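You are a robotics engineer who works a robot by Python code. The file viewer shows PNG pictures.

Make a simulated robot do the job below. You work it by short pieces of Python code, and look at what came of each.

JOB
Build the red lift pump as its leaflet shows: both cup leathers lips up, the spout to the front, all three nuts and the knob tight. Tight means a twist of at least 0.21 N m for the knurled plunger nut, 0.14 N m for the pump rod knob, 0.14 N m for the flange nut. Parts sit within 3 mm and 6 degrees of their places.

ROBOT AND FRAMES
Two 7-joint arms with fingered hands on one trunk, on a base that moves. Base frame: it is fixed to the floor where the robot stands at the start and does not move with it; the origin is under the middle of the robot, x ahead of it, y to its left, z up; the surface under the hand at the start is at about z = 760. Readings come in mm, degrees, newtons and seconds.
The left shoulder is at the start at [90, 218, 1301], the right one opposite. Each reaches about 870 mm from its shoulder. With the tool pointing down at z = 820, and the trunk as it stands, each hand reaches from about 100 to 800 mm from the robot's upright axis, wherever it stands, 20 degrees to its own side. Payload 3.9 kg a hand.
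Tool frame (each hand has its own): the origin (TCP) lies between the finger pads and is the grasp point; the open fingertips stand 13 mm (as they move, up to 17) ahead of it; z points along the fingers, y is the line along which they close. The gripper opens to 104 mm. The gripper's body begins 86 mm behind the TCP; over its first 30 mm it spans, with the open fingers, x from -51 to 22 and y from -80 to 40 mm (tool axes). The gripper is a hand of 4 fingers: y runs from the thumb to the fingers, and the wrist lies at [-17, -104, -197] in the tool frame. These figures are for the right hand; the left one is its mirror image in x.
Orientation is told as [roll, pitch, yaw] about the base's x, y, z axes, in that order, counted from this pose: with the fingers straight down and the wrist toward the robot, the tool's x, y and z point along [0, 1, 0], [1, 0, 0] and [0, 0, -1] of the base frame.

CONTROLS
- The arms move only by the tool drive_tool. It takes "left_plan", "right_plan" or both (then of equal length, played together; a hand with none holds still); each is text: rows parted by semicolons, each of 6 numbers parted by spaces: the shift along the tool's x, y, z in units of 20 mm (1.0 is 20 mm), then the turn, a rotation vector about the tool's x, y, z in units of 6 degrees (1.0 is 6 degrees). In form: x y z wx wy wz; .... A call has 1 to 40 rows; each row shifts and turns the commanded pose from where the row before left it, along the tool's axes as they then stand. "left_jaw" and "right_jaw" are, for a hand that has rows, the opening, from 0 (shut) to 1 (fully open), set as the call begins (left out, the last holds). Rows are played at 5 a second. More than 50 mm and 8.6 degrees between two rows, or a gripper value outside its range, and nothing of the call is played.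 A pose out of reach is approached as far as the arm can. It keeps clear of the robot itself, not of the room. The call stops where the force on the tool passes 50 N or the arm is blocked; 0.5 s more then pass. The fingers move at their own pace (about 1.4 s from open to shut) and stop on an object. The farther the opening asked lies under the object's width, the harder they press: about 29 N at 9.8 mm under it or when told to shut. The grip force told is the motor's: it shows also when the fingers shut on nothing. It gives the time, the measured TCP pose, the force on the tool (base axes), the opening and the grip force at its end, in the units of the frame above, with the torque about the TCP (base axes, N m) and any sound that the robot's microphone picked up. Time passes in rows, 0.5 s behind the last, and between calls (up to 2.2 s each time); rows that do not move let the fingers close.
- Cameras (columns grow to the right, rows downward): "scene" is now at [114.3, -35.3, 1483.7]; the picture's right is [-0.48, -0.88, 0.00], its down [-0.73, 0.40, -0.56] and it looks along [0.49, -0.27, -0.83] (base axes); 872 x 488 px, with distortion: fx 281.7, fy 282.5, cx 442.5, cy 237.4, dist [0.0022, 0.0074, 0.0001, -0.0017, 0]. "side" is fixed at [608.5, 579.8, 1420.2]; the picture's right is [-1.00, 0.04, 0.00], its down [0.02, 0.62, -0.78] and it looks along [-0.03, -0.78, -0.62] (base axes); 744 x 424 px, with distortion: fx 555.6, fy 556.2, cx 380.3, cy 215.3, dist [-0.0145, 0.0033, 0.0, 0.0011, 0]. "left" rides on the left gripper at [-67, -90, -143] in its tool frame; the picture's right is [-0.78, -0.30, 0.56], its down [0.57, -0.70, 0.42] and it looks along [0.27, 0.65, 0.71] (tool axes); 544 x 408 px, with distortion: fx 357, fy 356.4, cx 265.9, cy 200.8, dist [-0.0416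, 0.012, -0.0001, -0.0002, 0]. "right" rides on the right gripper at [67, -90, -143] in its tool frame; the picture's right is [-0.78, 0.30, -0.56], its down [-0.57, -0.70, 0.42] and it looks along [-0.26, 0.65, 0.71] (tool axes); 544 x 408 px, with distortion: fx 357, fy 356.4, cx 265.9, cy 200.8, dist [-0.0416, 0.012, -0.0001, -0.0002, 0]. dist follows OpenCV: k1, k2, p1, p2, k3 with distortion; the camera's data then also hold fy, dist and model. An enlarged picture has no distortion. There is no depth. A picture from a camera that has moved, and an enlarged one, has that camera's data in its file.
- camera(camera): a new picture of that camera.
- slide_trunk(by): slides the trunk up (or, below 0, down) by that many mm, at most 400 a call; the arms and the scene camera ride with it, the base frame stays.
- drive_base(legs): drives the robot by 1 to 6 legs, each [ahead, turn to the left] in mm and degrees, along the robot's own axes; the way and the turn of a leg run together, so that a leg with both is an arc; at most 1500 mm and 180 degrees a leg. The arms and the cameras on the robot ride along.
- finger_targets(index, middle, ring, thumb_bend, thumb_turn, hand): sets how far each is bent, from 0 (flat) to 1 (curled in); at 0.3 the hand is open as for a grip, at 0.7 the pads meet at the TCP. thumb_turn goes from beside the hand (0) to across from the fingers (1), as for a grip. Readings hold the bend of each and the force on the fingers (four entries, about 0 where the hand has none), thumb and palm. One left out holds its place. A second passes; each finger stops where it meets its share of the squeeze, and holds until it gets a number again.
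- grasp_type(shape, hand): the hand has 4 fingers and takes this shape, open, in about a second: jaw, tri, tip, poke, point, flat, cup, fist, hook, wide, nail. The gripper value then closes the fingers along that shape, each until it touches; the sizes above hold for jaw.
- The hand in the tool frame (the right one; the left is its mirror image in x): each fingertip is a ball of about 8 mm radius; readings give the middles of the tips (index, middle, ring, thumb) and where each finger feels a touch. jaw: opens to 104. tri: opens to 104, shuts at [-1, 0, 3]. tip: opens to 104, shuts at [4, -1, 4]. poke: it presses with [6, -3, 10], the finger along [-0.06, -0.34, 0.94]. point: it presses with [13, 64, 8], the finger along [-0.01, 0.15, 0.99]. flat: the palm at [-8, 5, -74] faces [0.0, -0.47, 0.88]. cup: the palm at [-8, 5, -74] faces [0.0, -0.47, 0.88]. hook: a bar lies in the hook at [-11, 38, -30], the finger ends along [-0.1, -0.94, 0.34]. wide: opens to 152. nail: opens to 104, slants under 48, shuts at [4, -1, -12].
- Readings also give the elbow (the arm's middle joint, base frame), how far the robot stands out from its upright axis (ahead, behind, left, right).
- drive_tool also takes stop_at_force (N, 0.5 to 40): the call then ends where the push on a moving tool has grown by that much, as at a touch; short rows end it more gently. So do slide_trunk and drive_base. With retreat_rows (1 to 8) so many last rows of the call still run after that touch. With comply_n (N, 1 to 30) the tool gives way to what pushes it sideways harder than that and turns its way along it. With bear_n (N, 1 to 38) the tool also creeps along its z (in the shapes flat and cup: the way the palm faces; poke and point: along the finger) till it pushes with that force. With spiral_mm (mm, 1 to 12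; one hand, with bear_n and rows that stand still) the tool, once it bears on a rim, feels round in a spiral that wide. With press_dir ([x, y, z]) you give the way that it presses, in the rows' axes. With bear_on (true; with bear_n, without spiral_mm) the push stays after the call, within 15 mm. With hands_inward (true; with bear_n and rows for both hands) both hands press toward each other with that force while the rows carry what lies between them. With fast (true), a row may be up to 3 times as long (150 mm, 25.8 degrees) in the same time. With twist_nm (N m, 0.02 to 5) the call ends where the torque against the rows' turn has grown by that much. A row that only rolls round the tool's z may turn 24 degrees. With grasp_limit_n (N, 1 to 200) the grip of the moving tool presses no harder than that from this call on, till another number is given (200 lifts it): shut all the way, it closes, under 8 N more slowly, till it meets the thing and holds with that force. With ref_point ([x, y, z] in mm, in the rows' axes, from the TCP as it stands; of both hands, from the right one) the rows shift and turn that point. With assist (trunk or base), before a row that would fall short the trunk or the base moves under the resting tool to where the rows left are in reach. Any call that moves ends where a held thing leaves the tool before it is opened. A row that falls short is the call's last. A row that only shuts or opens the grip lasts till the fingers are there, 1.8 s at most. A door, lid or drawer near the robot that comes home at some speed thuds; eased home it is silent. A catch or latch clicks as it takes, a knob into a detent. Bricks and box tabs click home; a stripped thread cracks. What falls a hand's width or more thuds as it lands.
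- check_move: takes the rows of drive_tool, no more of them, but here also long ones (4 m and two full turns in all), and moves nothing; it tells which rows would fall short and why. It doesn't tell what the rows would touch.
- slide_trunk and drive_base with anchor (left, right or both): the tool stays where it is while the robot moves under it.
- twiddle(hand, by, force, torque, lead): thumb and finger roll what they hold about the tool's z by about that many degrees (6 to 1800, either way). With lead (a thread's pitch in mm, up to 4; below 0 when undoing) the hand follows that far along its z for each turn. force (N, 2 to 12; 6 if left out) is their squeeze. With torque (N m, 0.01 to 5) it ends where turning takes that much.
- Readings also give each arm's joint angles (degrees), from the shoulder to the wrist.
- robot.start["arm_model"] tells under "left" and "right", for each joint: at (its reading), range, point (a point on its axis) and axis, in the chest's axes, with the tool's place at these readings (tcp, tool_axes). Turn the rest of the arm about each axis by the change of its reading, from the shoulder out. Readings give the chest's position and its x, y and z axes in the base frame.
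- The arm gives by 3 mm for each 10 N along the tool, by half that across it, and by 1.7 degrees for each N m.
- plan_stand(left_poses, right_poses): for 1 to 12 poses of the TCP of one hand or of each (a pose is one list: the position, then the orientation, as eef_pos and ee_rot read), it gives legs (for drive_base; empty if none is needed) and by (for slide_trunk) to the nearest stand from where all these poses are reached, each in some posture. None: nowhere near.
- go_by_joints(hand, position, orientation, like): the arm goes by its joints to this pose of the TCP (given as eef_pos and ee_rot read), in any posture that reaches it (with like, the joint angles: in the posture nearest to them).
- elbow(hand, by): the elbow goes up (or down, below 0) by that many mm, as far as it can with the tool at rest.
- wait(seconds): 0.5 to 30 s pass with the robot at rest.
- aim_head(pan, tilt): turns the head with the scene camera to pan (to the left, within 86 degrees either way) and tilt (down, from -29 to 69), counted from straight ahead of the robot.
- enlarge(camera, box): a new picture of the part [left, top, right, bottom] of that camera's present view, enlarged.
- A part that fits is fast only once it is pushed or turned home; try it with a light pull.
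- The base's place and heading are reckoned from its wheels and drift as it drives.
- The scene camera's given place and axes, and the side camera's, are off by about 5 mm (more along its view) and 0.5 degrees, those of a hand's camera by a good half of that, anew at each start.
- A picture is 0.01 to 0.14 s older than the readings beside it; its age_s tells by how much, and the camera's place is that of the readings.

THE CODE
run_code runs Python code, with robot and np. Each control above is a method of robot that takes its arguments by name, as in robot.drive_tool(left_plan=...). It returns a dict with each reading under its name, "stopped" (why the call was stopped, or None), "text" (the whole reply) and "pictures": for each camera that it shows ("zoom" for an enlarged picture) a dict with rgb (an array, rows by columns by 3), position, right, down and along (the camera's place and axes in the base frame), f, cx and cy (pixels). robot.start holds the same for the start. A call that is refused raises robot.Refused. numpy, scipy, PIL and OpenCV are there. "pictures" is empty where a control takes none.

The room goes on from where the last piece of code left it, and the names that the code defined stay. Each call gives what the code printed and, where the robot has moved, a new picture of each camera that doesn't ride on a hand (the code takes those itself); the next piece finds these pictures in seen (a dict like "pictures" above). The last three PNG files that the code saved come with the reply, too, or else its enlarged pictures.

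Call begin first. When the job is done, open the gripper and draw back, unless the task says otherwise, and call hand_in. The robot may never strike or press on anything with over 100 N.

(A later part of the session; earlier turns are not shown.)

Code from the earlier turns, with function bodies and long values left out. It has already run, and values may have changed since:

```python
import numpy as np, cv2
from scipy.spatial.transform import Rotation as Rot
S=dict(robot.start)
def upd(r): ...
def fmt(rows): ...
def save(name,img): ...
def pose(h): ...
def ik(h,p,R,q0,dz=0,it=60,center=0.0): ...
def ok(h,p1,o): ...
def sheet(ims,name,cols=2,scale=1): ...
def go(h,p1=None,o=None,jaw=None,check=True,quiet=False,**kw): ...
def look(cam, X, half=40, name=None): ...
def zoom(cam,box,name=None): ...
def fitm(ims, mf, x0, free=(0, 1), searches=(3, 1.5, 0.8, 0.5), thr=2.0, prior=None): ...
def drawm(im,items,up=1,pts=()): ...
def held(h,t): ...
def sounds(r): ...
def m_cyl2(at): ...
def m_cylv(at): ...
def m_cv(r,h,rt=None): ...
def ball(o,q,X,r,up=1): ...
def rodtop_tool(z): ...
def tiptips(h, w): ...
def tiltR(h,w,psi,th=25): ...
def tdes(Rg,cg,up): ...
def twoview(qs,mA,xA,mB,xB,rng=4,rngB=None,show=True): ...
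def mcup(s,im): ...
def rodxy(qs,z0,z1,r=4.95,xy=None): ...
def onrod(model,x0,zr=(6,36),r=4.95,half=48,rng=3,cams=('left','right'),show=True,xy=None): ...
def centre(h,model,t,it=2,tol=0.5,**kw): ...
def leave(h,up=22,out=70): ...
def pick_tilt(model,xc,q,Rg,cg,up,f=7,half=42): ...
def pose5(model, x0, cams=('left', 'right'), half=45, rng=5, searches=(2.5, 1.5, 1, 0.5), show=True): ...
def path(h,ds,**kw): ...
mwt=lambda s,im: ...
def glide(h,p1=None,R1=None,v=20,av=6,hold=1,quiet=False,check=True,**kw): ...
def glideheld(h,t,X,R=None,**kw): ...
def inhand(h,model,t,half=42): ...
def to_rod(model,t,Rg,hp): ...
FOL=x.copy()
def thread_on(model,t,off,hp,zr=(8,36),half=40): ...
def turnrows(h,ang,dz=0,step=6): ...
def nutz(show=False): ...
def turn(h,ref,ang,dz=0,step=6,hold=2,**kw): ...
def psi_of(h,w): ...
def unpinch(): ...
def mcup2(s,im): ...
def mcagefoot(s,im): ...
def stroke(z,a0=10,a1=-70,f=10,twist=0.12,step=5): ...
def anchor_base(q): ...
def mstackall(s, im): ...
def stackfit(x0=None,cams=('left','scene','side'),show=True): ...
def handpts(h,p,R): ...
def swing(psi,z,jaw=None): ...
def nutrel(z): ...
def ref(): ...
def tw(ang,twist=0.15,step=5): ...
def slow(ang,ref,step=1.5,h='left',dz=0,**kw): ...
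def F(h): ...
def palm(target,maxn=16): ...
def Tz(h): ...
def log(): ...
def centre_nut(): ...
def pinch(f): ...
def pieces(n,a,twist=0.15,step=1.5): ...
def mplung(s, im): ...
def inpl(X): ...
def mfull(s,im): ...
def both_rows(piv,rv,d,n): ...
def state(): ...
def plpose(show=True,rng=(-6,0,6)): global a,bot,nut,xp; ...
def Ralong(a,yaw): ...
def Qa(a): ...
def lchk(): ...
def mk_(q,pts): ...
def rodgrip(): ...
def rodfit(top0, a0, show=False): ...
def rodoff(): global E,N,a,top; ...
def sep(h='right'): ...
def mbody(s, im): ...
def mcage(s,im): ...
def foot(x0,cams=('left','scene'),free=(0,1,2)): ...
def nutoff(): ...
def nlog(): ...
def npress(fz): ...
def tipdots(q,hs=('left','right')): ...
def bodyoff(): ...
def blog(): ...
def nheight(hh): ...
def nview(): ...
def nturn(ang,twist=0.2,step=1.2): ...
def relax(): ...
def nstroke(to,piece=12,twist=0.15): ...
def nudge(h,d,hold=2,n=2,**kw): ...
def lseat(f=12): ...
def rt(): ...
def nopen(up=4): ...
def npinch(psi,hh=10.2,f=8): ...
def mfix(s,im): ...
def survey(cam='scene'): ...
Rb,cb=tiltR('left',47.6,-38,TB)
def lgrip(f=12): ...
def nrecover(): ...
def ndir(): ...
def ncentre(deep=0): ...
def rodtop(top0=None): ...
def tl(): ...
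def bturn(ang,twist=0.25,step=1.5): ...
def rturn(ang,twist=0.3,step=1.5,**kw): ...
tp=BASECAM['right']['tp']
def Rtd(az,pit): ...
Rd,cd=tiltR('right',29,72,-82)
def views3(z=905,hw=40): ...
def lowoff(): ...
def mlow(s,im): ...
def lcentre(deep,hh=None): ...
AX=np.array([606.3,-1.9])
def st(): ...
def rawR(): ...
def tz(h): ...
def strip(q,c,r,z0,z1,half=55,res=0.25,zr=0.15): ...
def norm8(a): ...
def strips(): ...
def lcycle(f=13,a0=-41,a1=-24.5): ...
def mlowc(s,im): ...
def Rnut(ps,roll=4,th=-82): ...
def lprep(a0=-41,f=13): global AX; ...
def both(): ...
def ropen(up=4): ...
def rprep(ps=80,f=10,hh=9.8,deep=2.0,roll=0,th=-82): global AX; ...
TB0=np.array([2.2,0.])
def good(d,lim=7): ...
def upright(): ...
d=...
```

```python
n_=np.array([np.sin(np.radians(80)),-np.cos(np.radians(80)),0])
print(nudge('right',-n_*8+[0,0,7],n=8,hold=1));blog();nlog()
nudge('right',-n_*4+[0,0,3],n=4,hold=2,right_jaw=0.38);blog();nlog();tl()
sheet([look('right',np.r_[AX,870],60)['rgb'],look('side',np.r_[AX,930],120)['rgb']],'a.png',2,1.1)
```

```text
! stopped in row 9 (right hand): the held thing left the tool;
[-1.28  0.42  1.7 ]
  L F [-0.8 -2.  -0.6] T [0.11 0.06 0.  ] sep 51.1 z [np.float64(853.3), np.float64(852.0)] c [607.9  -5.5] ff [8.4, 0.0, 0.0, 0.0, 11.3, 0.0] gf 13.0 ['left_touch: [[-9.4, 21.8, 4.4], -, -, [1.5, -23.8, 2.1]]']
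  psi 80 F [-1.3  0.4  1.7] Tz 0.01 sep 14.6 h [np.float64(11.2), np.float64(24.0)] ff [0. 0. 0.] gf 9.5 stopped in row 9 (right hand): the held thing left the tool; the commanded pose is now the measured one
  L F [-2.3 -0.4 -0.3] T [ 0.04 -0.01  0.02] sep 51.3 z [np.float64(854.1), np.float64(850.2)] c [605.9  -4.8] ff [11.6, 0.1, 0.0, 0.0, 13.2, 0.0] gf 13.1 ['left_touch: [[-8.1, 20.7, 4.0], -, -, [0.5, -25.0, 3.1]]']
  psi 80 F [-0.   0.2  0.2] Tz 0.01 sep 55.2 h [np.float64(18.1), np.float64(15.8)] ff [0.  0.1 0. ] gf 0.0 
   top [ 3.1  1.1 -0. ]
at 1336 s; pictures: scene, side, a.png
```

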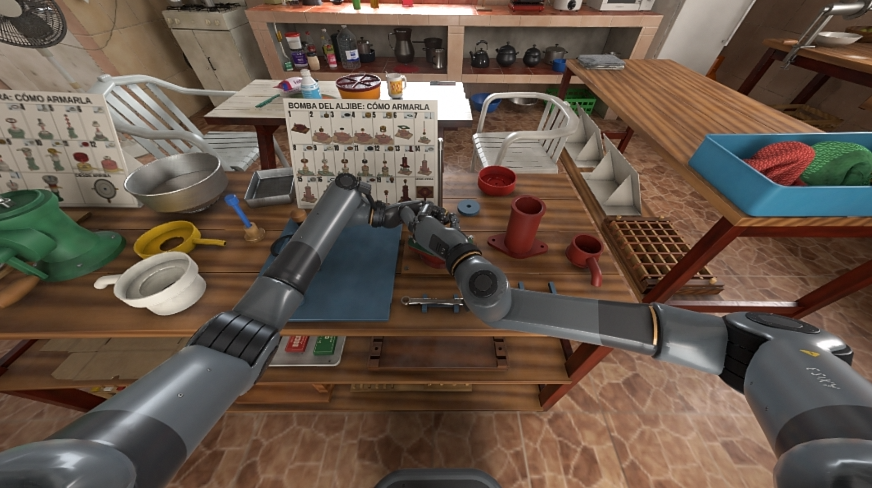

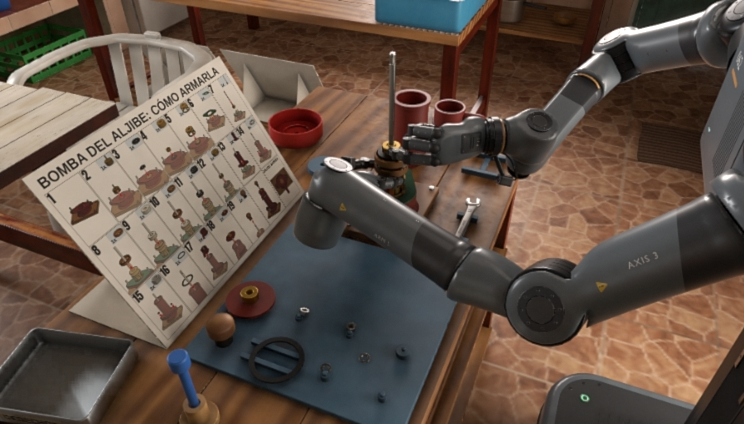

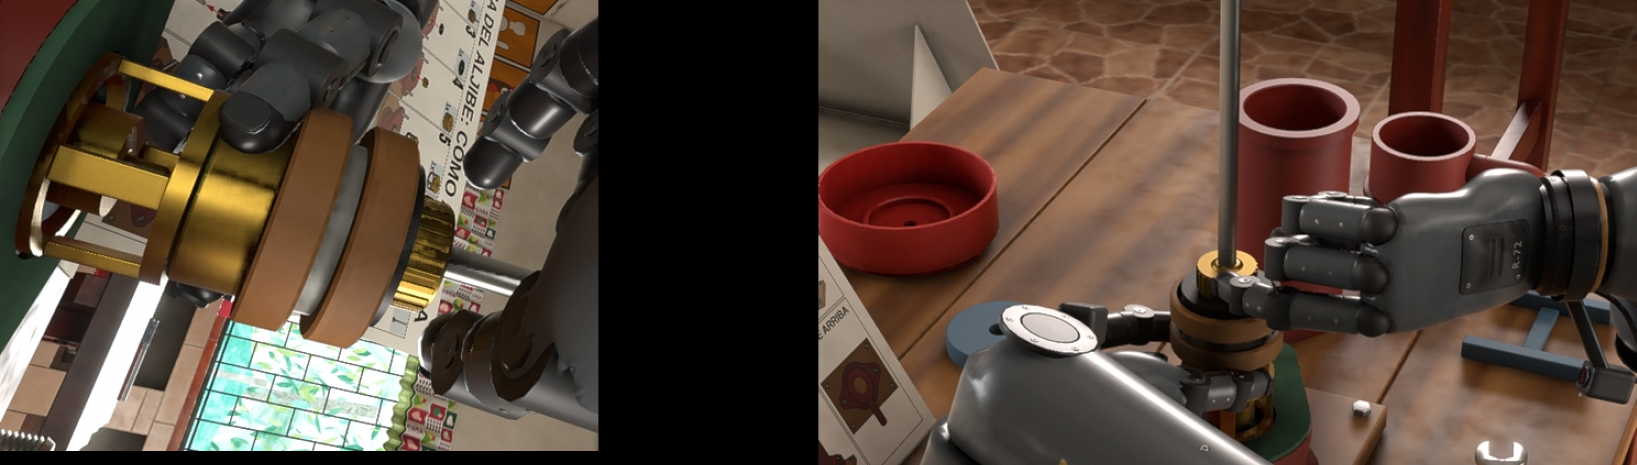

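```python
def lv(): 
    return [zoom('left',[170,150,370,300])['rgb'],zoom('right',[130,110,290,230])['rgb'],zoom('scene',[405,205,465,239])['rgb'][:408,160:704]]
def ls(): print(S['left_bend'],S['left_gripper_width'],S['left_fingertips'],S['left_finger forces'],S['left_finger_force'])
ls();A_=lv()
go('left',jaw=0.52,check=False,quiet=True,hold=2);ls();B_=lv()
d=tl()
for k in range(2):
    m_=np.r_[np.array([605.4,-5.6])+d[:2],854.8]-held('left',cb)
    if np.linalg.norm(m_)<1.1: break
    nudge('left',m_*0.8,n=2,hold=1)
go('left',jaw=0.0,check=False,grasp_limit_n=13,hold=3,quiet=True);ls();blog();C_=lv()
sheet(A_+B_+C_,'a.png',3,1.1)
```

```text
[0.59, 1.0, 1.0, 0.56, 1.0] 32.0 [[-9.5, 22.0, 4.8], [10.9, -3.1, -58.0], [30.3, -4.3, -64.8], [2.8, -27.8, 3.0]] [11.6, 0.1, 0.0, 0.0, 13.2, 0.0] 13.1
[0.49, 0.93, 0.95, 0.48, 1.0] 55.5 [[-10.2, 34.6, 5.2], [11.2, -3.7, -45.4], [29.4, -6.7, -54.3], [-0.4, -36.4, 2.1]] [0.0, 0.0, 0.1, 0.1, 0.0, 0.0] 0.0
   top [ 2.9  1.1 -0. ]
[0.58, 0.98, 1.0, 0.56, 1.0] 35.9 [[-9.3, 23.1, 4.3], [11.2, -2.9, -52.8], [29.6, -7.1, -61.0], [1.0, -28.7, 3.6]] [6.1, 0.2, 0.0, 0.1, 6.2, 0.1] 5.7
  L F [-0.7 -1.2  0.1] T [ 0.02 -0.01 -0.03] sep 52.8 z [np.float64(856.1), np.float64(854.1)] c [606.8  -4.8] ff [6.1, 0.2, 0.0, 0.1, 6.2, 0.1] gf 5.7 ['left_touch: [[-7.7, 20.7, 3.8], -, -, [0.6, -25.6, 2.1]]']
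at 1341 s; pictures: scene, side, a.png
```

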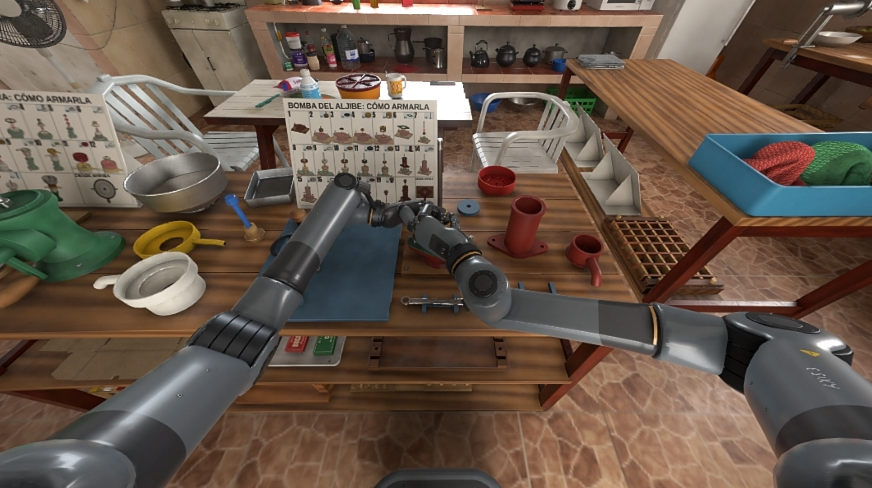

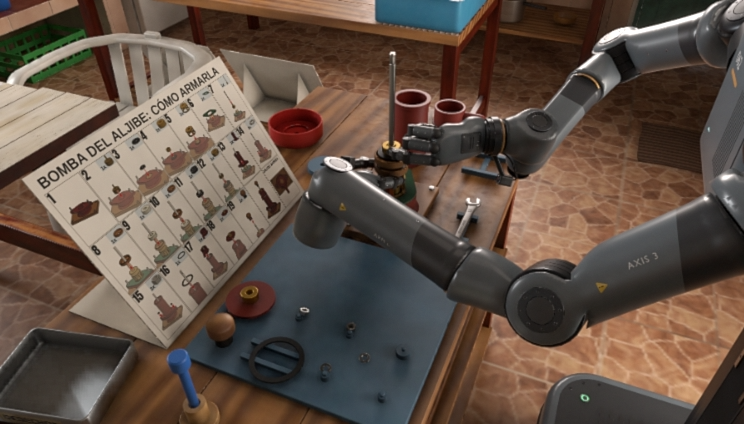

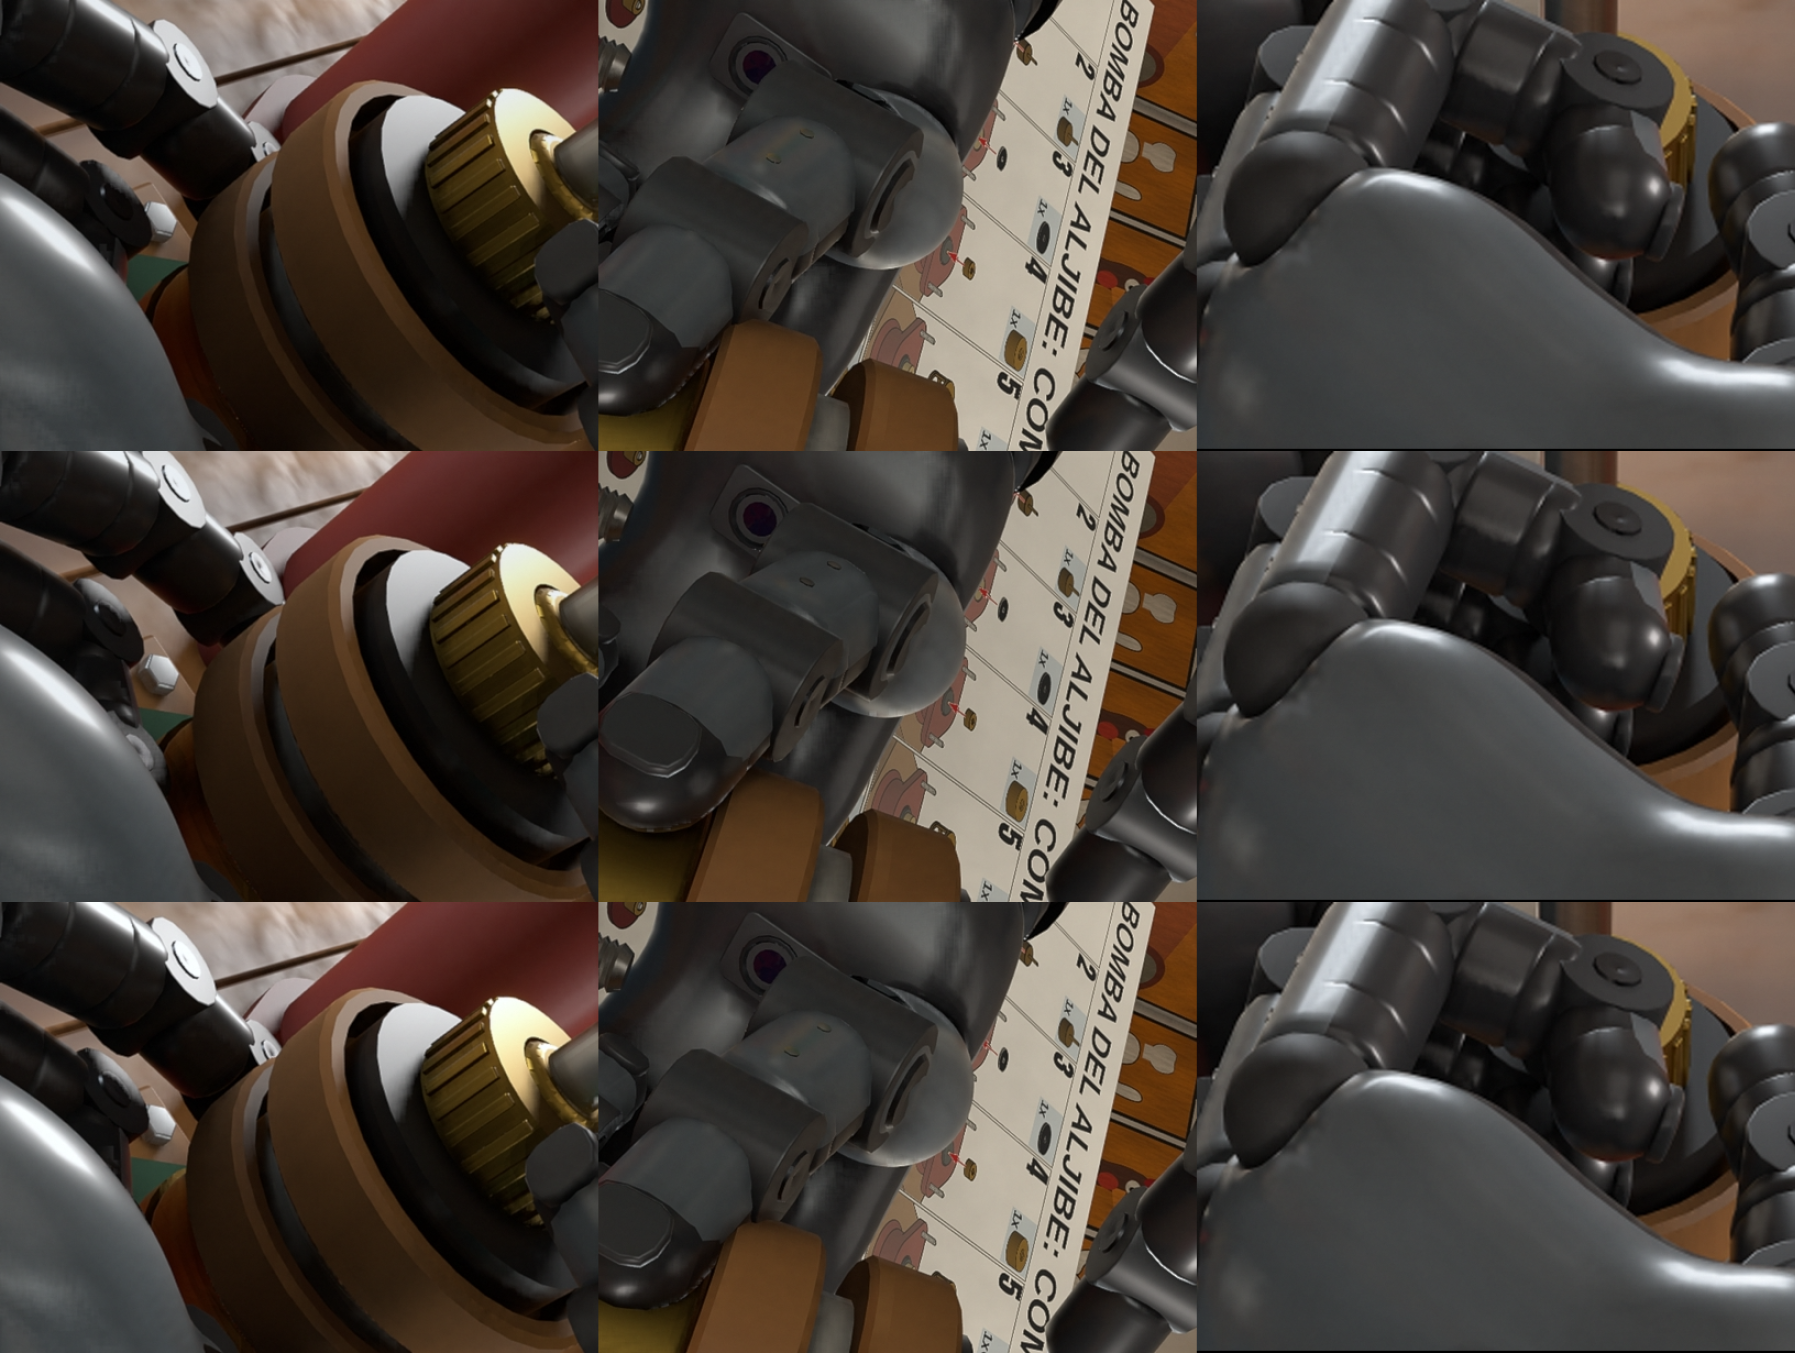

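```python
glide('right',pose('right')[0]-n_*50+[0,-10,25],v=8)
glide('right',[555,-130,1005],v=15)
for sh in('cup','flat'):
    upd(robot.grasp_type(shape=sh,hand='right'));print(sh,S['right_bend'],S['right_fingertips'])
print(S['right_joint angles']);tl()
save('a.png',robot.camera(camera='right')['pictures']['right']['rgb'])
```

```text
right p [540.7  -3.6 945.1] rpy [-81.8 -12.4  79.6] F [-0.2  0.6  0.8] T [ 0.    0.04 -0.02] w 37.1 gf 0.1 ff [0.0, 0.0, 0.0, 0.0, 0.0, 0.1] stop: None
right p [ 554.3 -130.1 1005.7] rpy [-81.8 -12.5  79.6] F [-0.2  0.1  0. ] T [0.01 0.02 0.  ] w 37.1 gf 0.0 ff [0.0, 0.0, 0.0, 0.0, 0.0, 0.0] stop: None
cup [0.0, 0.01, 0.02, 0.74, 0.27] [[16.9, 96.9, -26.0], [-10.7, 102.8, -17.5], [-38.1, 95.0, -21.1], [54.8, 37.4, -32.7]]
flat [0.02, 0.0, 0.0, 0.33, 0.03] [[15.7, 91.5, -20.9], [-10.7, 102.8, -17.5], [-38.5, 96.9, -24.7], [44.1, 54.3, -46.4]]
[33.7, 82.8, -59.4, 132.0, -48.8, -36.7, 46.9]
   top [ 2.5  2.1 -0.1]
at 1349 s; pictures: scene, side, a.png
```

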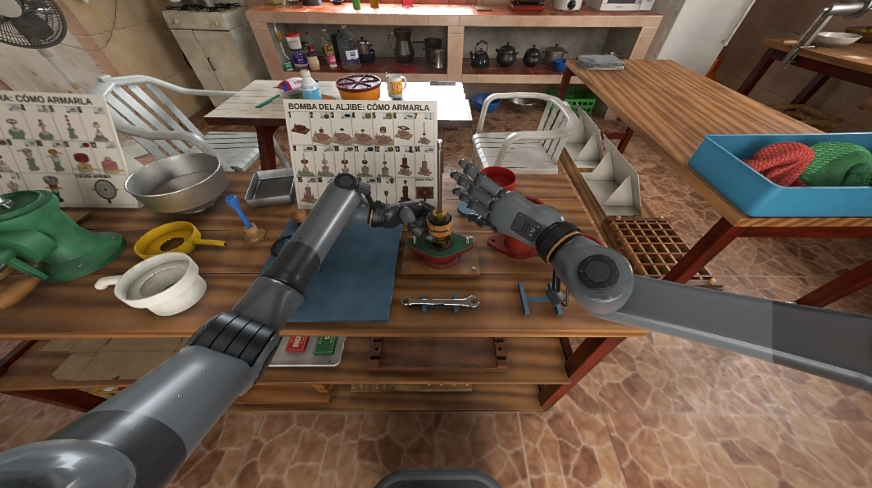

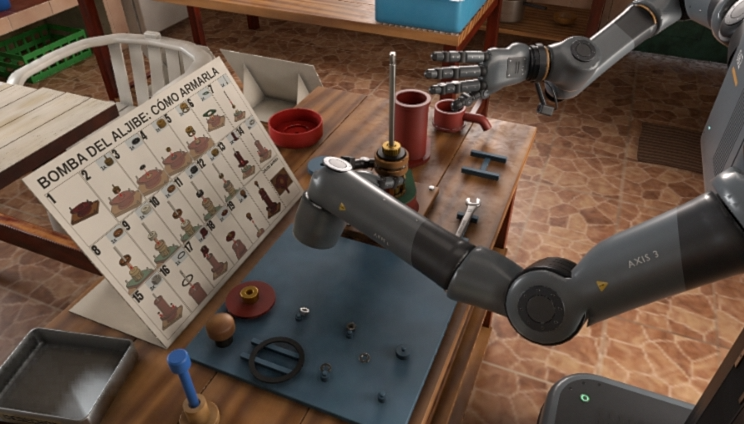

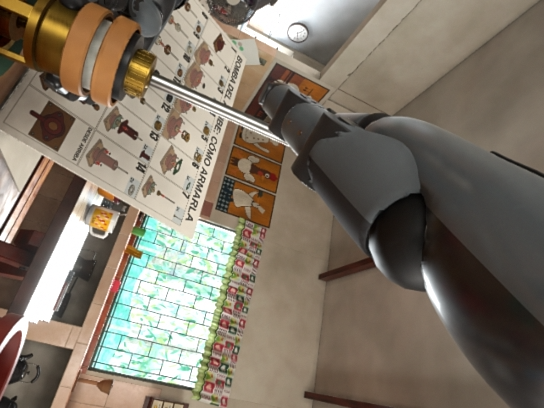

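```python
TT=[]
for b in(0.17,0.21):
    upd(robot.finger_targets(index=b,middle=b,ring=0.0,hand='right'));print(S['right_bend'],S['right_fingertips']);TT.append(np.array(S['right_fingertips']))
ti,tm=TT[-1][0],TT[-1][1];print(np.linalg.norm(ti-tm))
def Rpress(A,pitch=33,ti=ti,tm=tm):
    # A: azimuth in which the fingers point
    e=(ti-tm)/np.linalg.norm(ti-tm);dn=np.array([0,-np.sin(np.radians(pitch)),np.cos(np.radians(pitch))]);dn-=e*(dn@e);dn/=np.linalg.norm(dn)
    E=np.array([-np.sin(np.radians(A)),np.cos(np.radians(A)),0]);D=np.array([0,0,-1.])
    return np.c_[E,D,np.cross(E,D)]@np.c_[e,dn,np.cross(e,dn)].T
cp=(ti+tm)/2
q=np.array(S['right_joint angles'])
for A in(40,60,80,20,0,-20):
    Rg=Rpress(A);pp=np.r_[AX,919]-Rg@cp
    if A==20: q=q40
    q,e,m,pts=ik('right',pp,Rg,q,center=0.15)
    if A==40: q40=q
    print(A,q.round(0),round(e,1),round(m),'elbow',pts[3].round(0),'wrist',pts[5].round(0),'cam',(pp+Rg@tp).round(0),'tcp',pp.round(0))
p,R=pose('right');print(np.degrees(Rot.from_matrix(R.T@Rpress(40)).as_rotvec()).round(0))
save('a.png',look('side',p+R@cp,80)['rgb'])
```

```text
[0.17, 0.1, 0.0, 0.34, 0.01] [[14.3, 75.0, -5.1], [-11.5, 92.7, -6.1], [-39.5, 98.1, -25.1], [41.4, 56.2, -46.3]]
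[0.21, 0.18, 0.0, 0.34, 0.01] [[12.5, 69.4, -1.9], [-10.8, 80.4, -0.1], [-39.2, 99.6, -27.2], [41.4, 56.2, -46.3]]
25.828859827719846
40 [ 18.  36. -47. 125. -10. -58.  62.] 0.0 19 elbow [ 180. -368.  887.] wrist [ 374. -103.  999.] cam [386.  -7. 973.] tcp [543. -18. 882.]
60 [ 22.  54. -45. 125.  19. -35.  48.] 0.0 19 elbow [ 191. -435.  954.] wrist [ 422. -177.  999.] cam [400. -83. 973.] tcp [552. -39. 882.]
80 [ 50.  71. -64. 119.  85. -13.   0.] 0.0 25 elbow [ 240. -463. 1079.] wrist [ 492. -230.  999.] cam [ 439. -149.  973.] tcp [567. -56. 882.]
20 [ 14.  12. -49. 115. -35. -75.  65.] 0.0 29 elbow [ 162. -256.  841.] wrist [354. -18. 999.] cam [398.  69. 973.] tcp [543.   5. 882.]
0 [ 19.  -4. -49.  98. -51. -89.  76.] 0.0 19 elbow [ 178. -176.  849.] wrist [365.  70. 999.] cam [436. 136. 973.] tcp [550.  27. 882.]
-20 [  30.  -15.  -46.   76.  -56. -104.   90.] 0.0 8 elbow [ 214. -113.  885.] wrist [405. 148. 999.] cam [494. 186. 973.] tcp [564.  44. 882.]
[27. 58. 63.]
at 1352 s; pictures: scene, side, a.png
```

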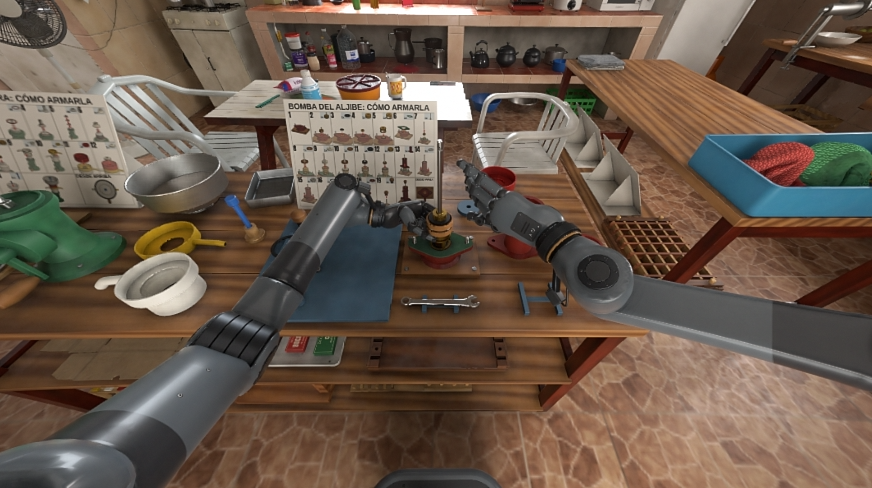

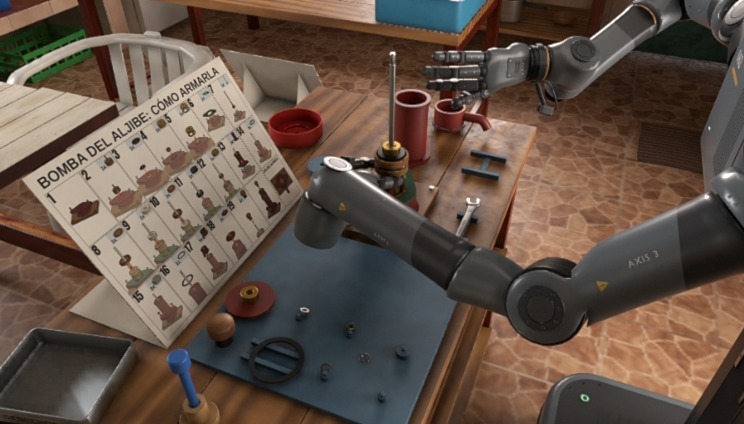

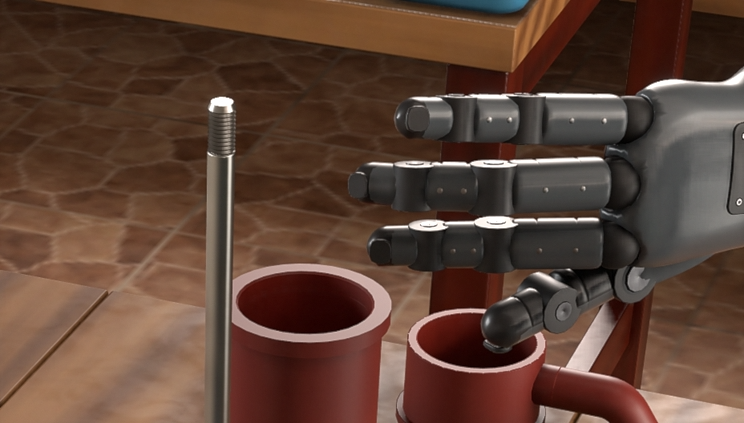

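```python
upd(robot.finger_targets(index=0.2,middle=0.235,ring=0.0,hand='right'));print(S['right_bend'],S['right_fingertips'])
upd(robot.wait(seconds=0.5));print(S['right_bend'],S['right_fingertips'])
def glidept(h,t,X,R1=None,v=10,av=4,hold=1,quiet=False,**kw):
    p,R=pose(h);R1=R if R1 is None else R1;t=np.array(t,float);d=np.array(X,float)-(p+R@t);rv=Rot.from_matrix(R.T@R1).as_rotvec()
    if not ok(h,np.array(X,float)-R1@t,R1): raise RuntimeError('not in reach')
    n=int(min(38,max(3,np.ceil(1.5*np.linalg.norm(d)/v),np.ceil(1.5*np.degrees(np.linalg.norm(rv))/av))))
    s=np.linspace(0,1,n+1);s=s*s*(3-2*s);rows=[];Rk=R.copy()
    for k in np.diff(s):
        rows.append(np.r_[Rk.T@d*k/20,np.degrees(rv)*k/6]);Rk=Rk@Rot.from_rotvec(rv*k).as_matrix()
    r=upd(robot.drive_tool(**{h+'_plan':fmt(rows+[np.zeros(6)]*hold)},ref_point=[float(x) for x in t],**kw));sounds(r)
    if not quiet: print('  at',held(h,t).round(1),'F',F(h).round(1),S[h+'_joint angles'],r.get('stopped') or '')
    if r.get('stopped') and 'stop_at_force' not in kw and 'twist_nm' not in kw: raise RuntimeError(r['stopped'])
    return r
ti=np.array([13,70.5,-2.]);tm=np.array([-11,72.5,2.]);cp=(ti+tm)/2
def fw(A): return np.array([np.cos(np.radians(A)),np.sin(np.radians(A)),0])
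Rp=Rpress(50,33,ti,tm)
glidept('right',cp,np.r_[AX,985]-fw(50)*80,Rp,av=5)
glidept('right',cp,np.r_[AX,935]-fw(50)*30,Rp,v=8)
sheet(views3(925,50),'a.png',2,1)
```

```text
[0.19, 0.23, 0.0, 0.34, 0.01] [[14.3, 73.8, -3.5], [-11.6, 71.1, 2.0], [-39.4, 96.8, -24.2], [41.4, 56.2, -46.3]]
[0.19, 0.23, 0.0, 0.34, 0.01] [[14.3, 73.8, -3.5], [-11.6, 71.1, 2.0], [-38.9, 98.3, -23.9], [41.4, 56.2, -46.3]]
  at [556.2 -65.9 985.4] F [-0.9  0.4 -0.3] [27.7, 88.3, -51.2, 134.6, -10.6, -16.2, 82.3] 
  at [589.1 -27.6 933.3] F [-0.1 -0.2  0.2] [33.6, 72.8, -60.6, 125.6, -10.8, -21.5, 75.3]
at 1362 s; pictures: scene, side, a.png
```

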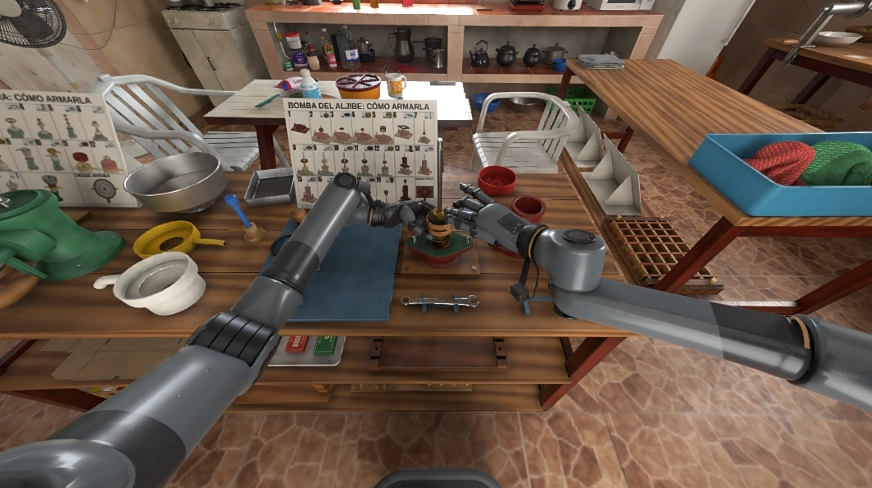

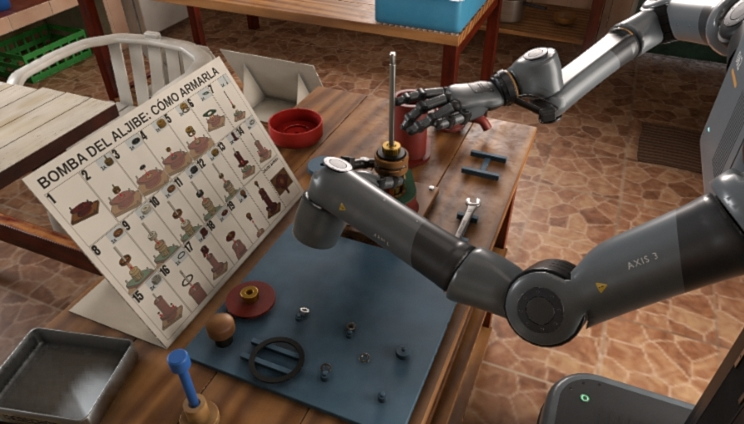

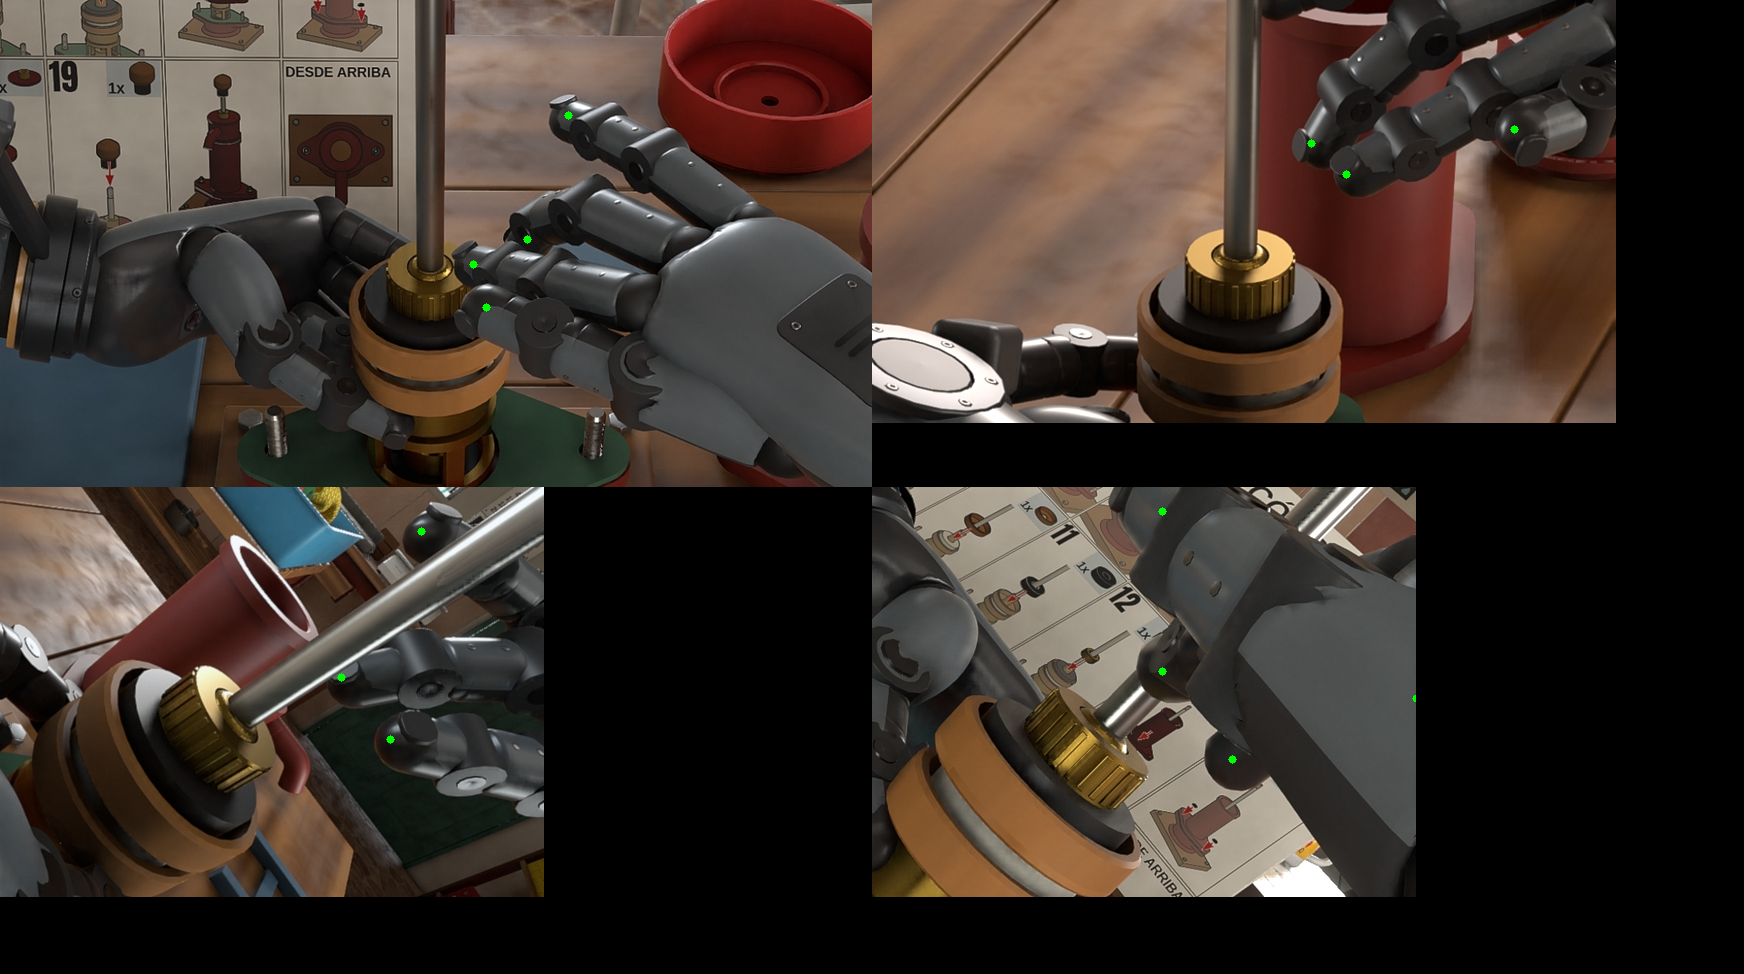

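```python
upd(robot.elbow(hand='right',by=-110));print(S['right_joint angles'],S['right_elbow'],held('right',cp))
Rp=Rpress(45,38,ti,tm)
glidept('right',cp,np.r_[AX,930]-fw(45)*22,Rp,v=5,av=2)
def mball(r):
    def Fm(s,im):
        v=im['position']-Fm.at;v/=np.linalg.norm(v);a_=np.cross(v,[0,0,1]);a_/=np.linalg.norm(a_);b_=np.cross(v,a_)
        t=np.linspace(0,2*np.pi,48,endpoint=False);Pp=r*(np.cos(t)[:,None]*a_+np.sin(t)[:,None]*b_);Tt=-np.sin(t)[:,None]*a_+np.cos(t)[:,None]*b_
        k=(Pp@Fm.dir)>-0.2*r;return np.c_[Pp,Tt][k]
    return Fm
p,R=pose('right');qq=[look(c,held('right',cp),30) for c in('right','left','side','scene')];ims=[]
mb=mball(7.3);mb.dir=(fw(45)*0.4+[0,0,-0.9]);res=[]
for t in(S['right_fingertips'][0],S['right_fingertips'][1]):
    mb.at=p+R@np.array(t);x,n,m=fitm(qq[:3],mb,mb.at,free=(0,1,2),searches=(3,2,1.2,.7));res.append(x);print(t,(R.T@(x[:3]-p)).round(1),x[:3].round(1),n,m)
sheet([drawm(q,[(mb,x) for x in res]) for q in qq],'a.png',2,1)
```

```text
[12.6, 52.2, -35.6, 129.8, 19.2, -33.3, 26.8] [-39.3, -458.4, 934.3] [589.09 -27.09 933.28]
  at [589.3 -19.3 930.8] F [ 0.5 -0.4 -0.3] [6.3, 40.5, -35.2, 127.1, 4.3, -32.0, 28.4] 
[13.7, 73.7, -5.2] [14.4 74.6 -4.9] [580.8  -8.4 935.5] 29 0.27
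[-11.6, 71.1, 2.0] [-10.9  67.8   1.9] [595.  -30.2 928. ] 34 0.15
at 1365 s; pictures: scene, side, a.png
```

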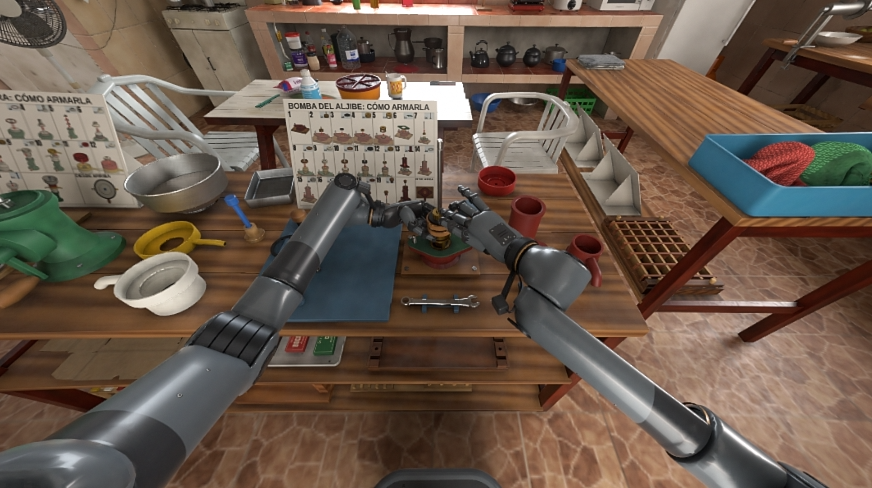

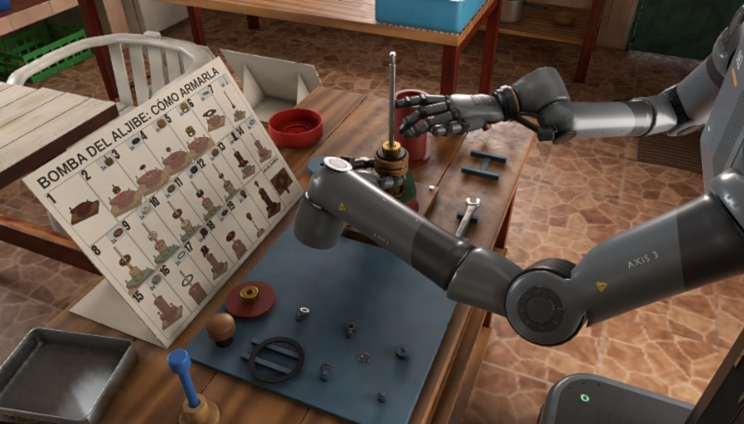

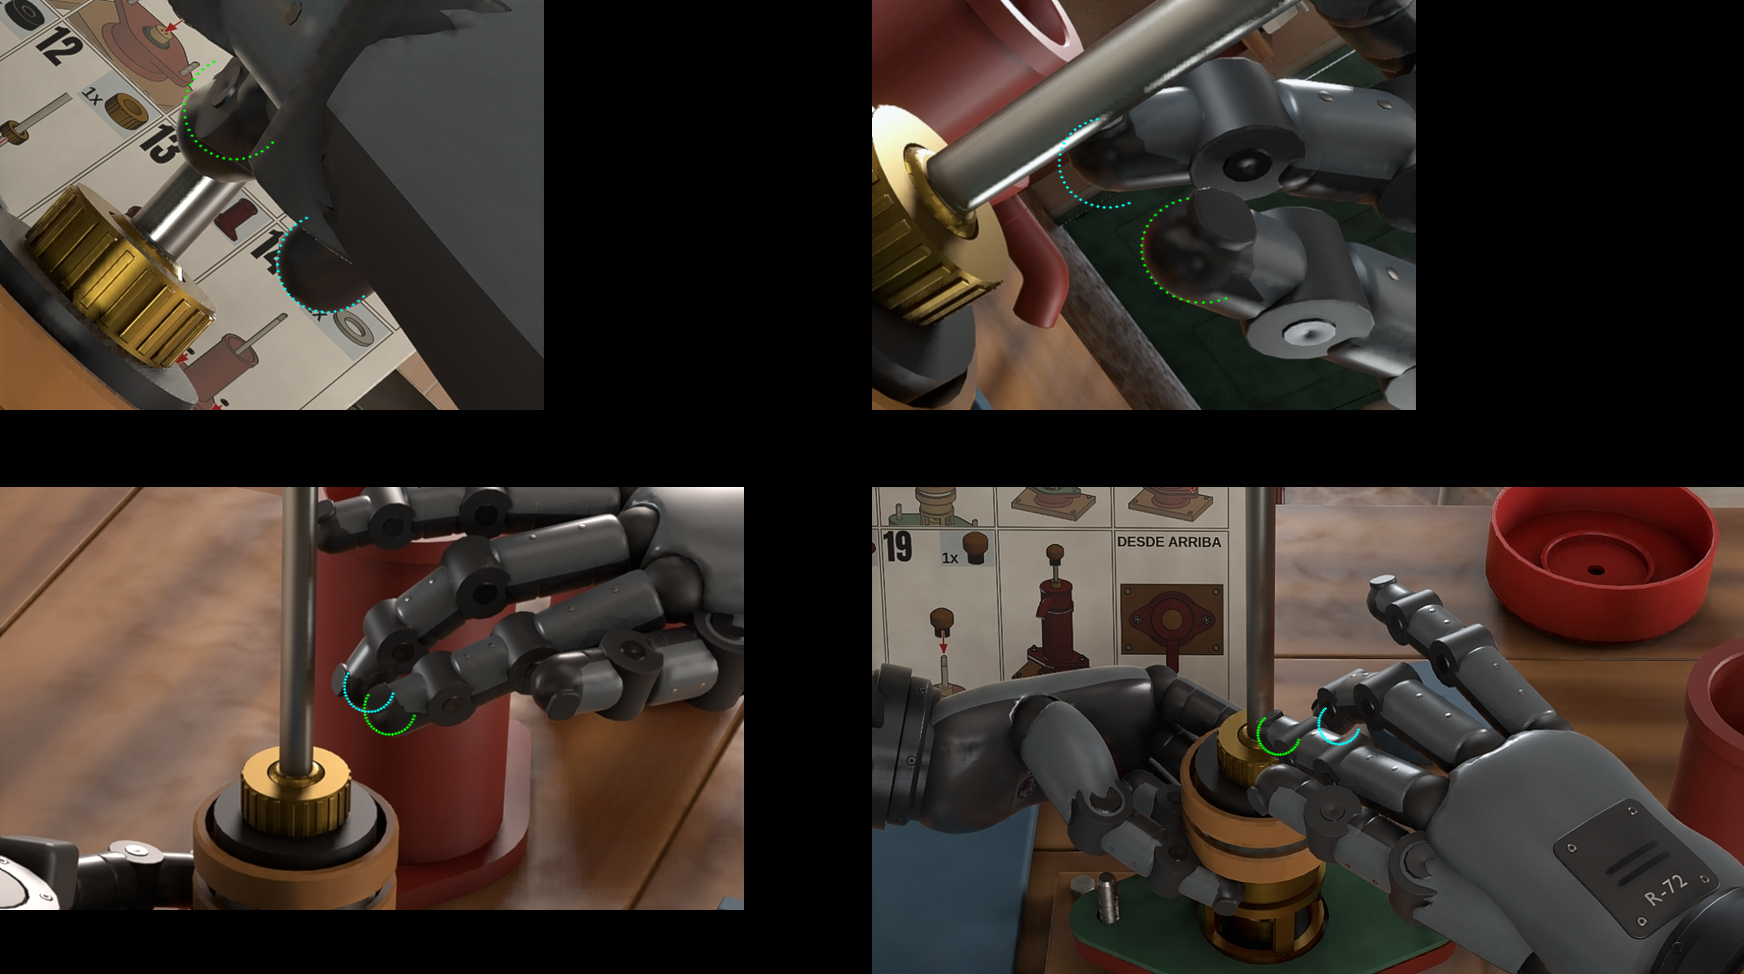

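```python
upd(robot.finger_targets(index=0.215,middle=0.215,ring=0.0,hand='right'));upd(robot.wait(seconds=0.5));print(S['right_bend'],S['right_fingertips'])
ti=np.array([13.2,70.,-1.6]);tm=np.array([-11,73.5,1.6]);cp=(ti+tm)/2
d=tl();TB0=d[:2];AX=np.array([605.2,-4.4])+d[:2]
Rp=Rpress(42,38,ti,tm)
glidept('right',cp,np.r_[AX,927]-fw(42)*16,Rp,v=4,av=2)
def pv(): 
    p,R=pose('right');X=np.r_[AX,917]
    return [tipdots(look(c,X,28),('right',)) for c in('right','left','side','scene')]
for k in range(5):
    f=nudge('right',fw(42)*2.7,n=2,hold=2);print((held('right',cp)-np.r_[AX,0]).round(1),f.round(1),S['right_finger forces'])
    if np.hypot(*f[:2])>2.2: break
tl()
sheet(pv(),'a.png',2,1)
```

```text
[0.21, 0.21, 0.01, 0.34, 0.02] [[14.8, 71.2, -3.4], [-10.9, 75.5, 1.6], [-39.1, 95.7, -23.9], [41.4, 56.2, -46.3]]
   top [ 2.5  1.9 -0.1]
  at [598.3 -13.4 926.5] F [-0.6 -0.7  0.5] [5.6, 33.9, -35.6, 126.0, -0.4, -36.7, 31.2] 
[ -8.4  -8.4 927.4] [0.  0.7 0.1] [0.0, 0.1, 0.0, 0.1, 0.0, 0.0]
[ -7.6  -7.  928.5] [-0.1  0.4 -0.5] [0.0, 0.1, 0.0, 0.0, 0.1, 0.0]
[ -5.8  -6.6 927.6] [-0.3 -0.2  0. ] [0.0, 0.0, 0.1, 0.1, 0.0, 0.1]
[ -5.4  -3.6 927.7] [ 0.1 -0.1 -0. ] [0.0, 0.1, 0.0, 0.0, 0.0, 0.1]
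[ -2.1  -1.1 928.9] [-0.  -0.4 -0.1] [0.0, 0.1, 0.1, 0.0, 0.0, 0.0]
   top [ 2.6  1.9 -0.1]
at 1372 s; pictures: scene, side, a.png
```

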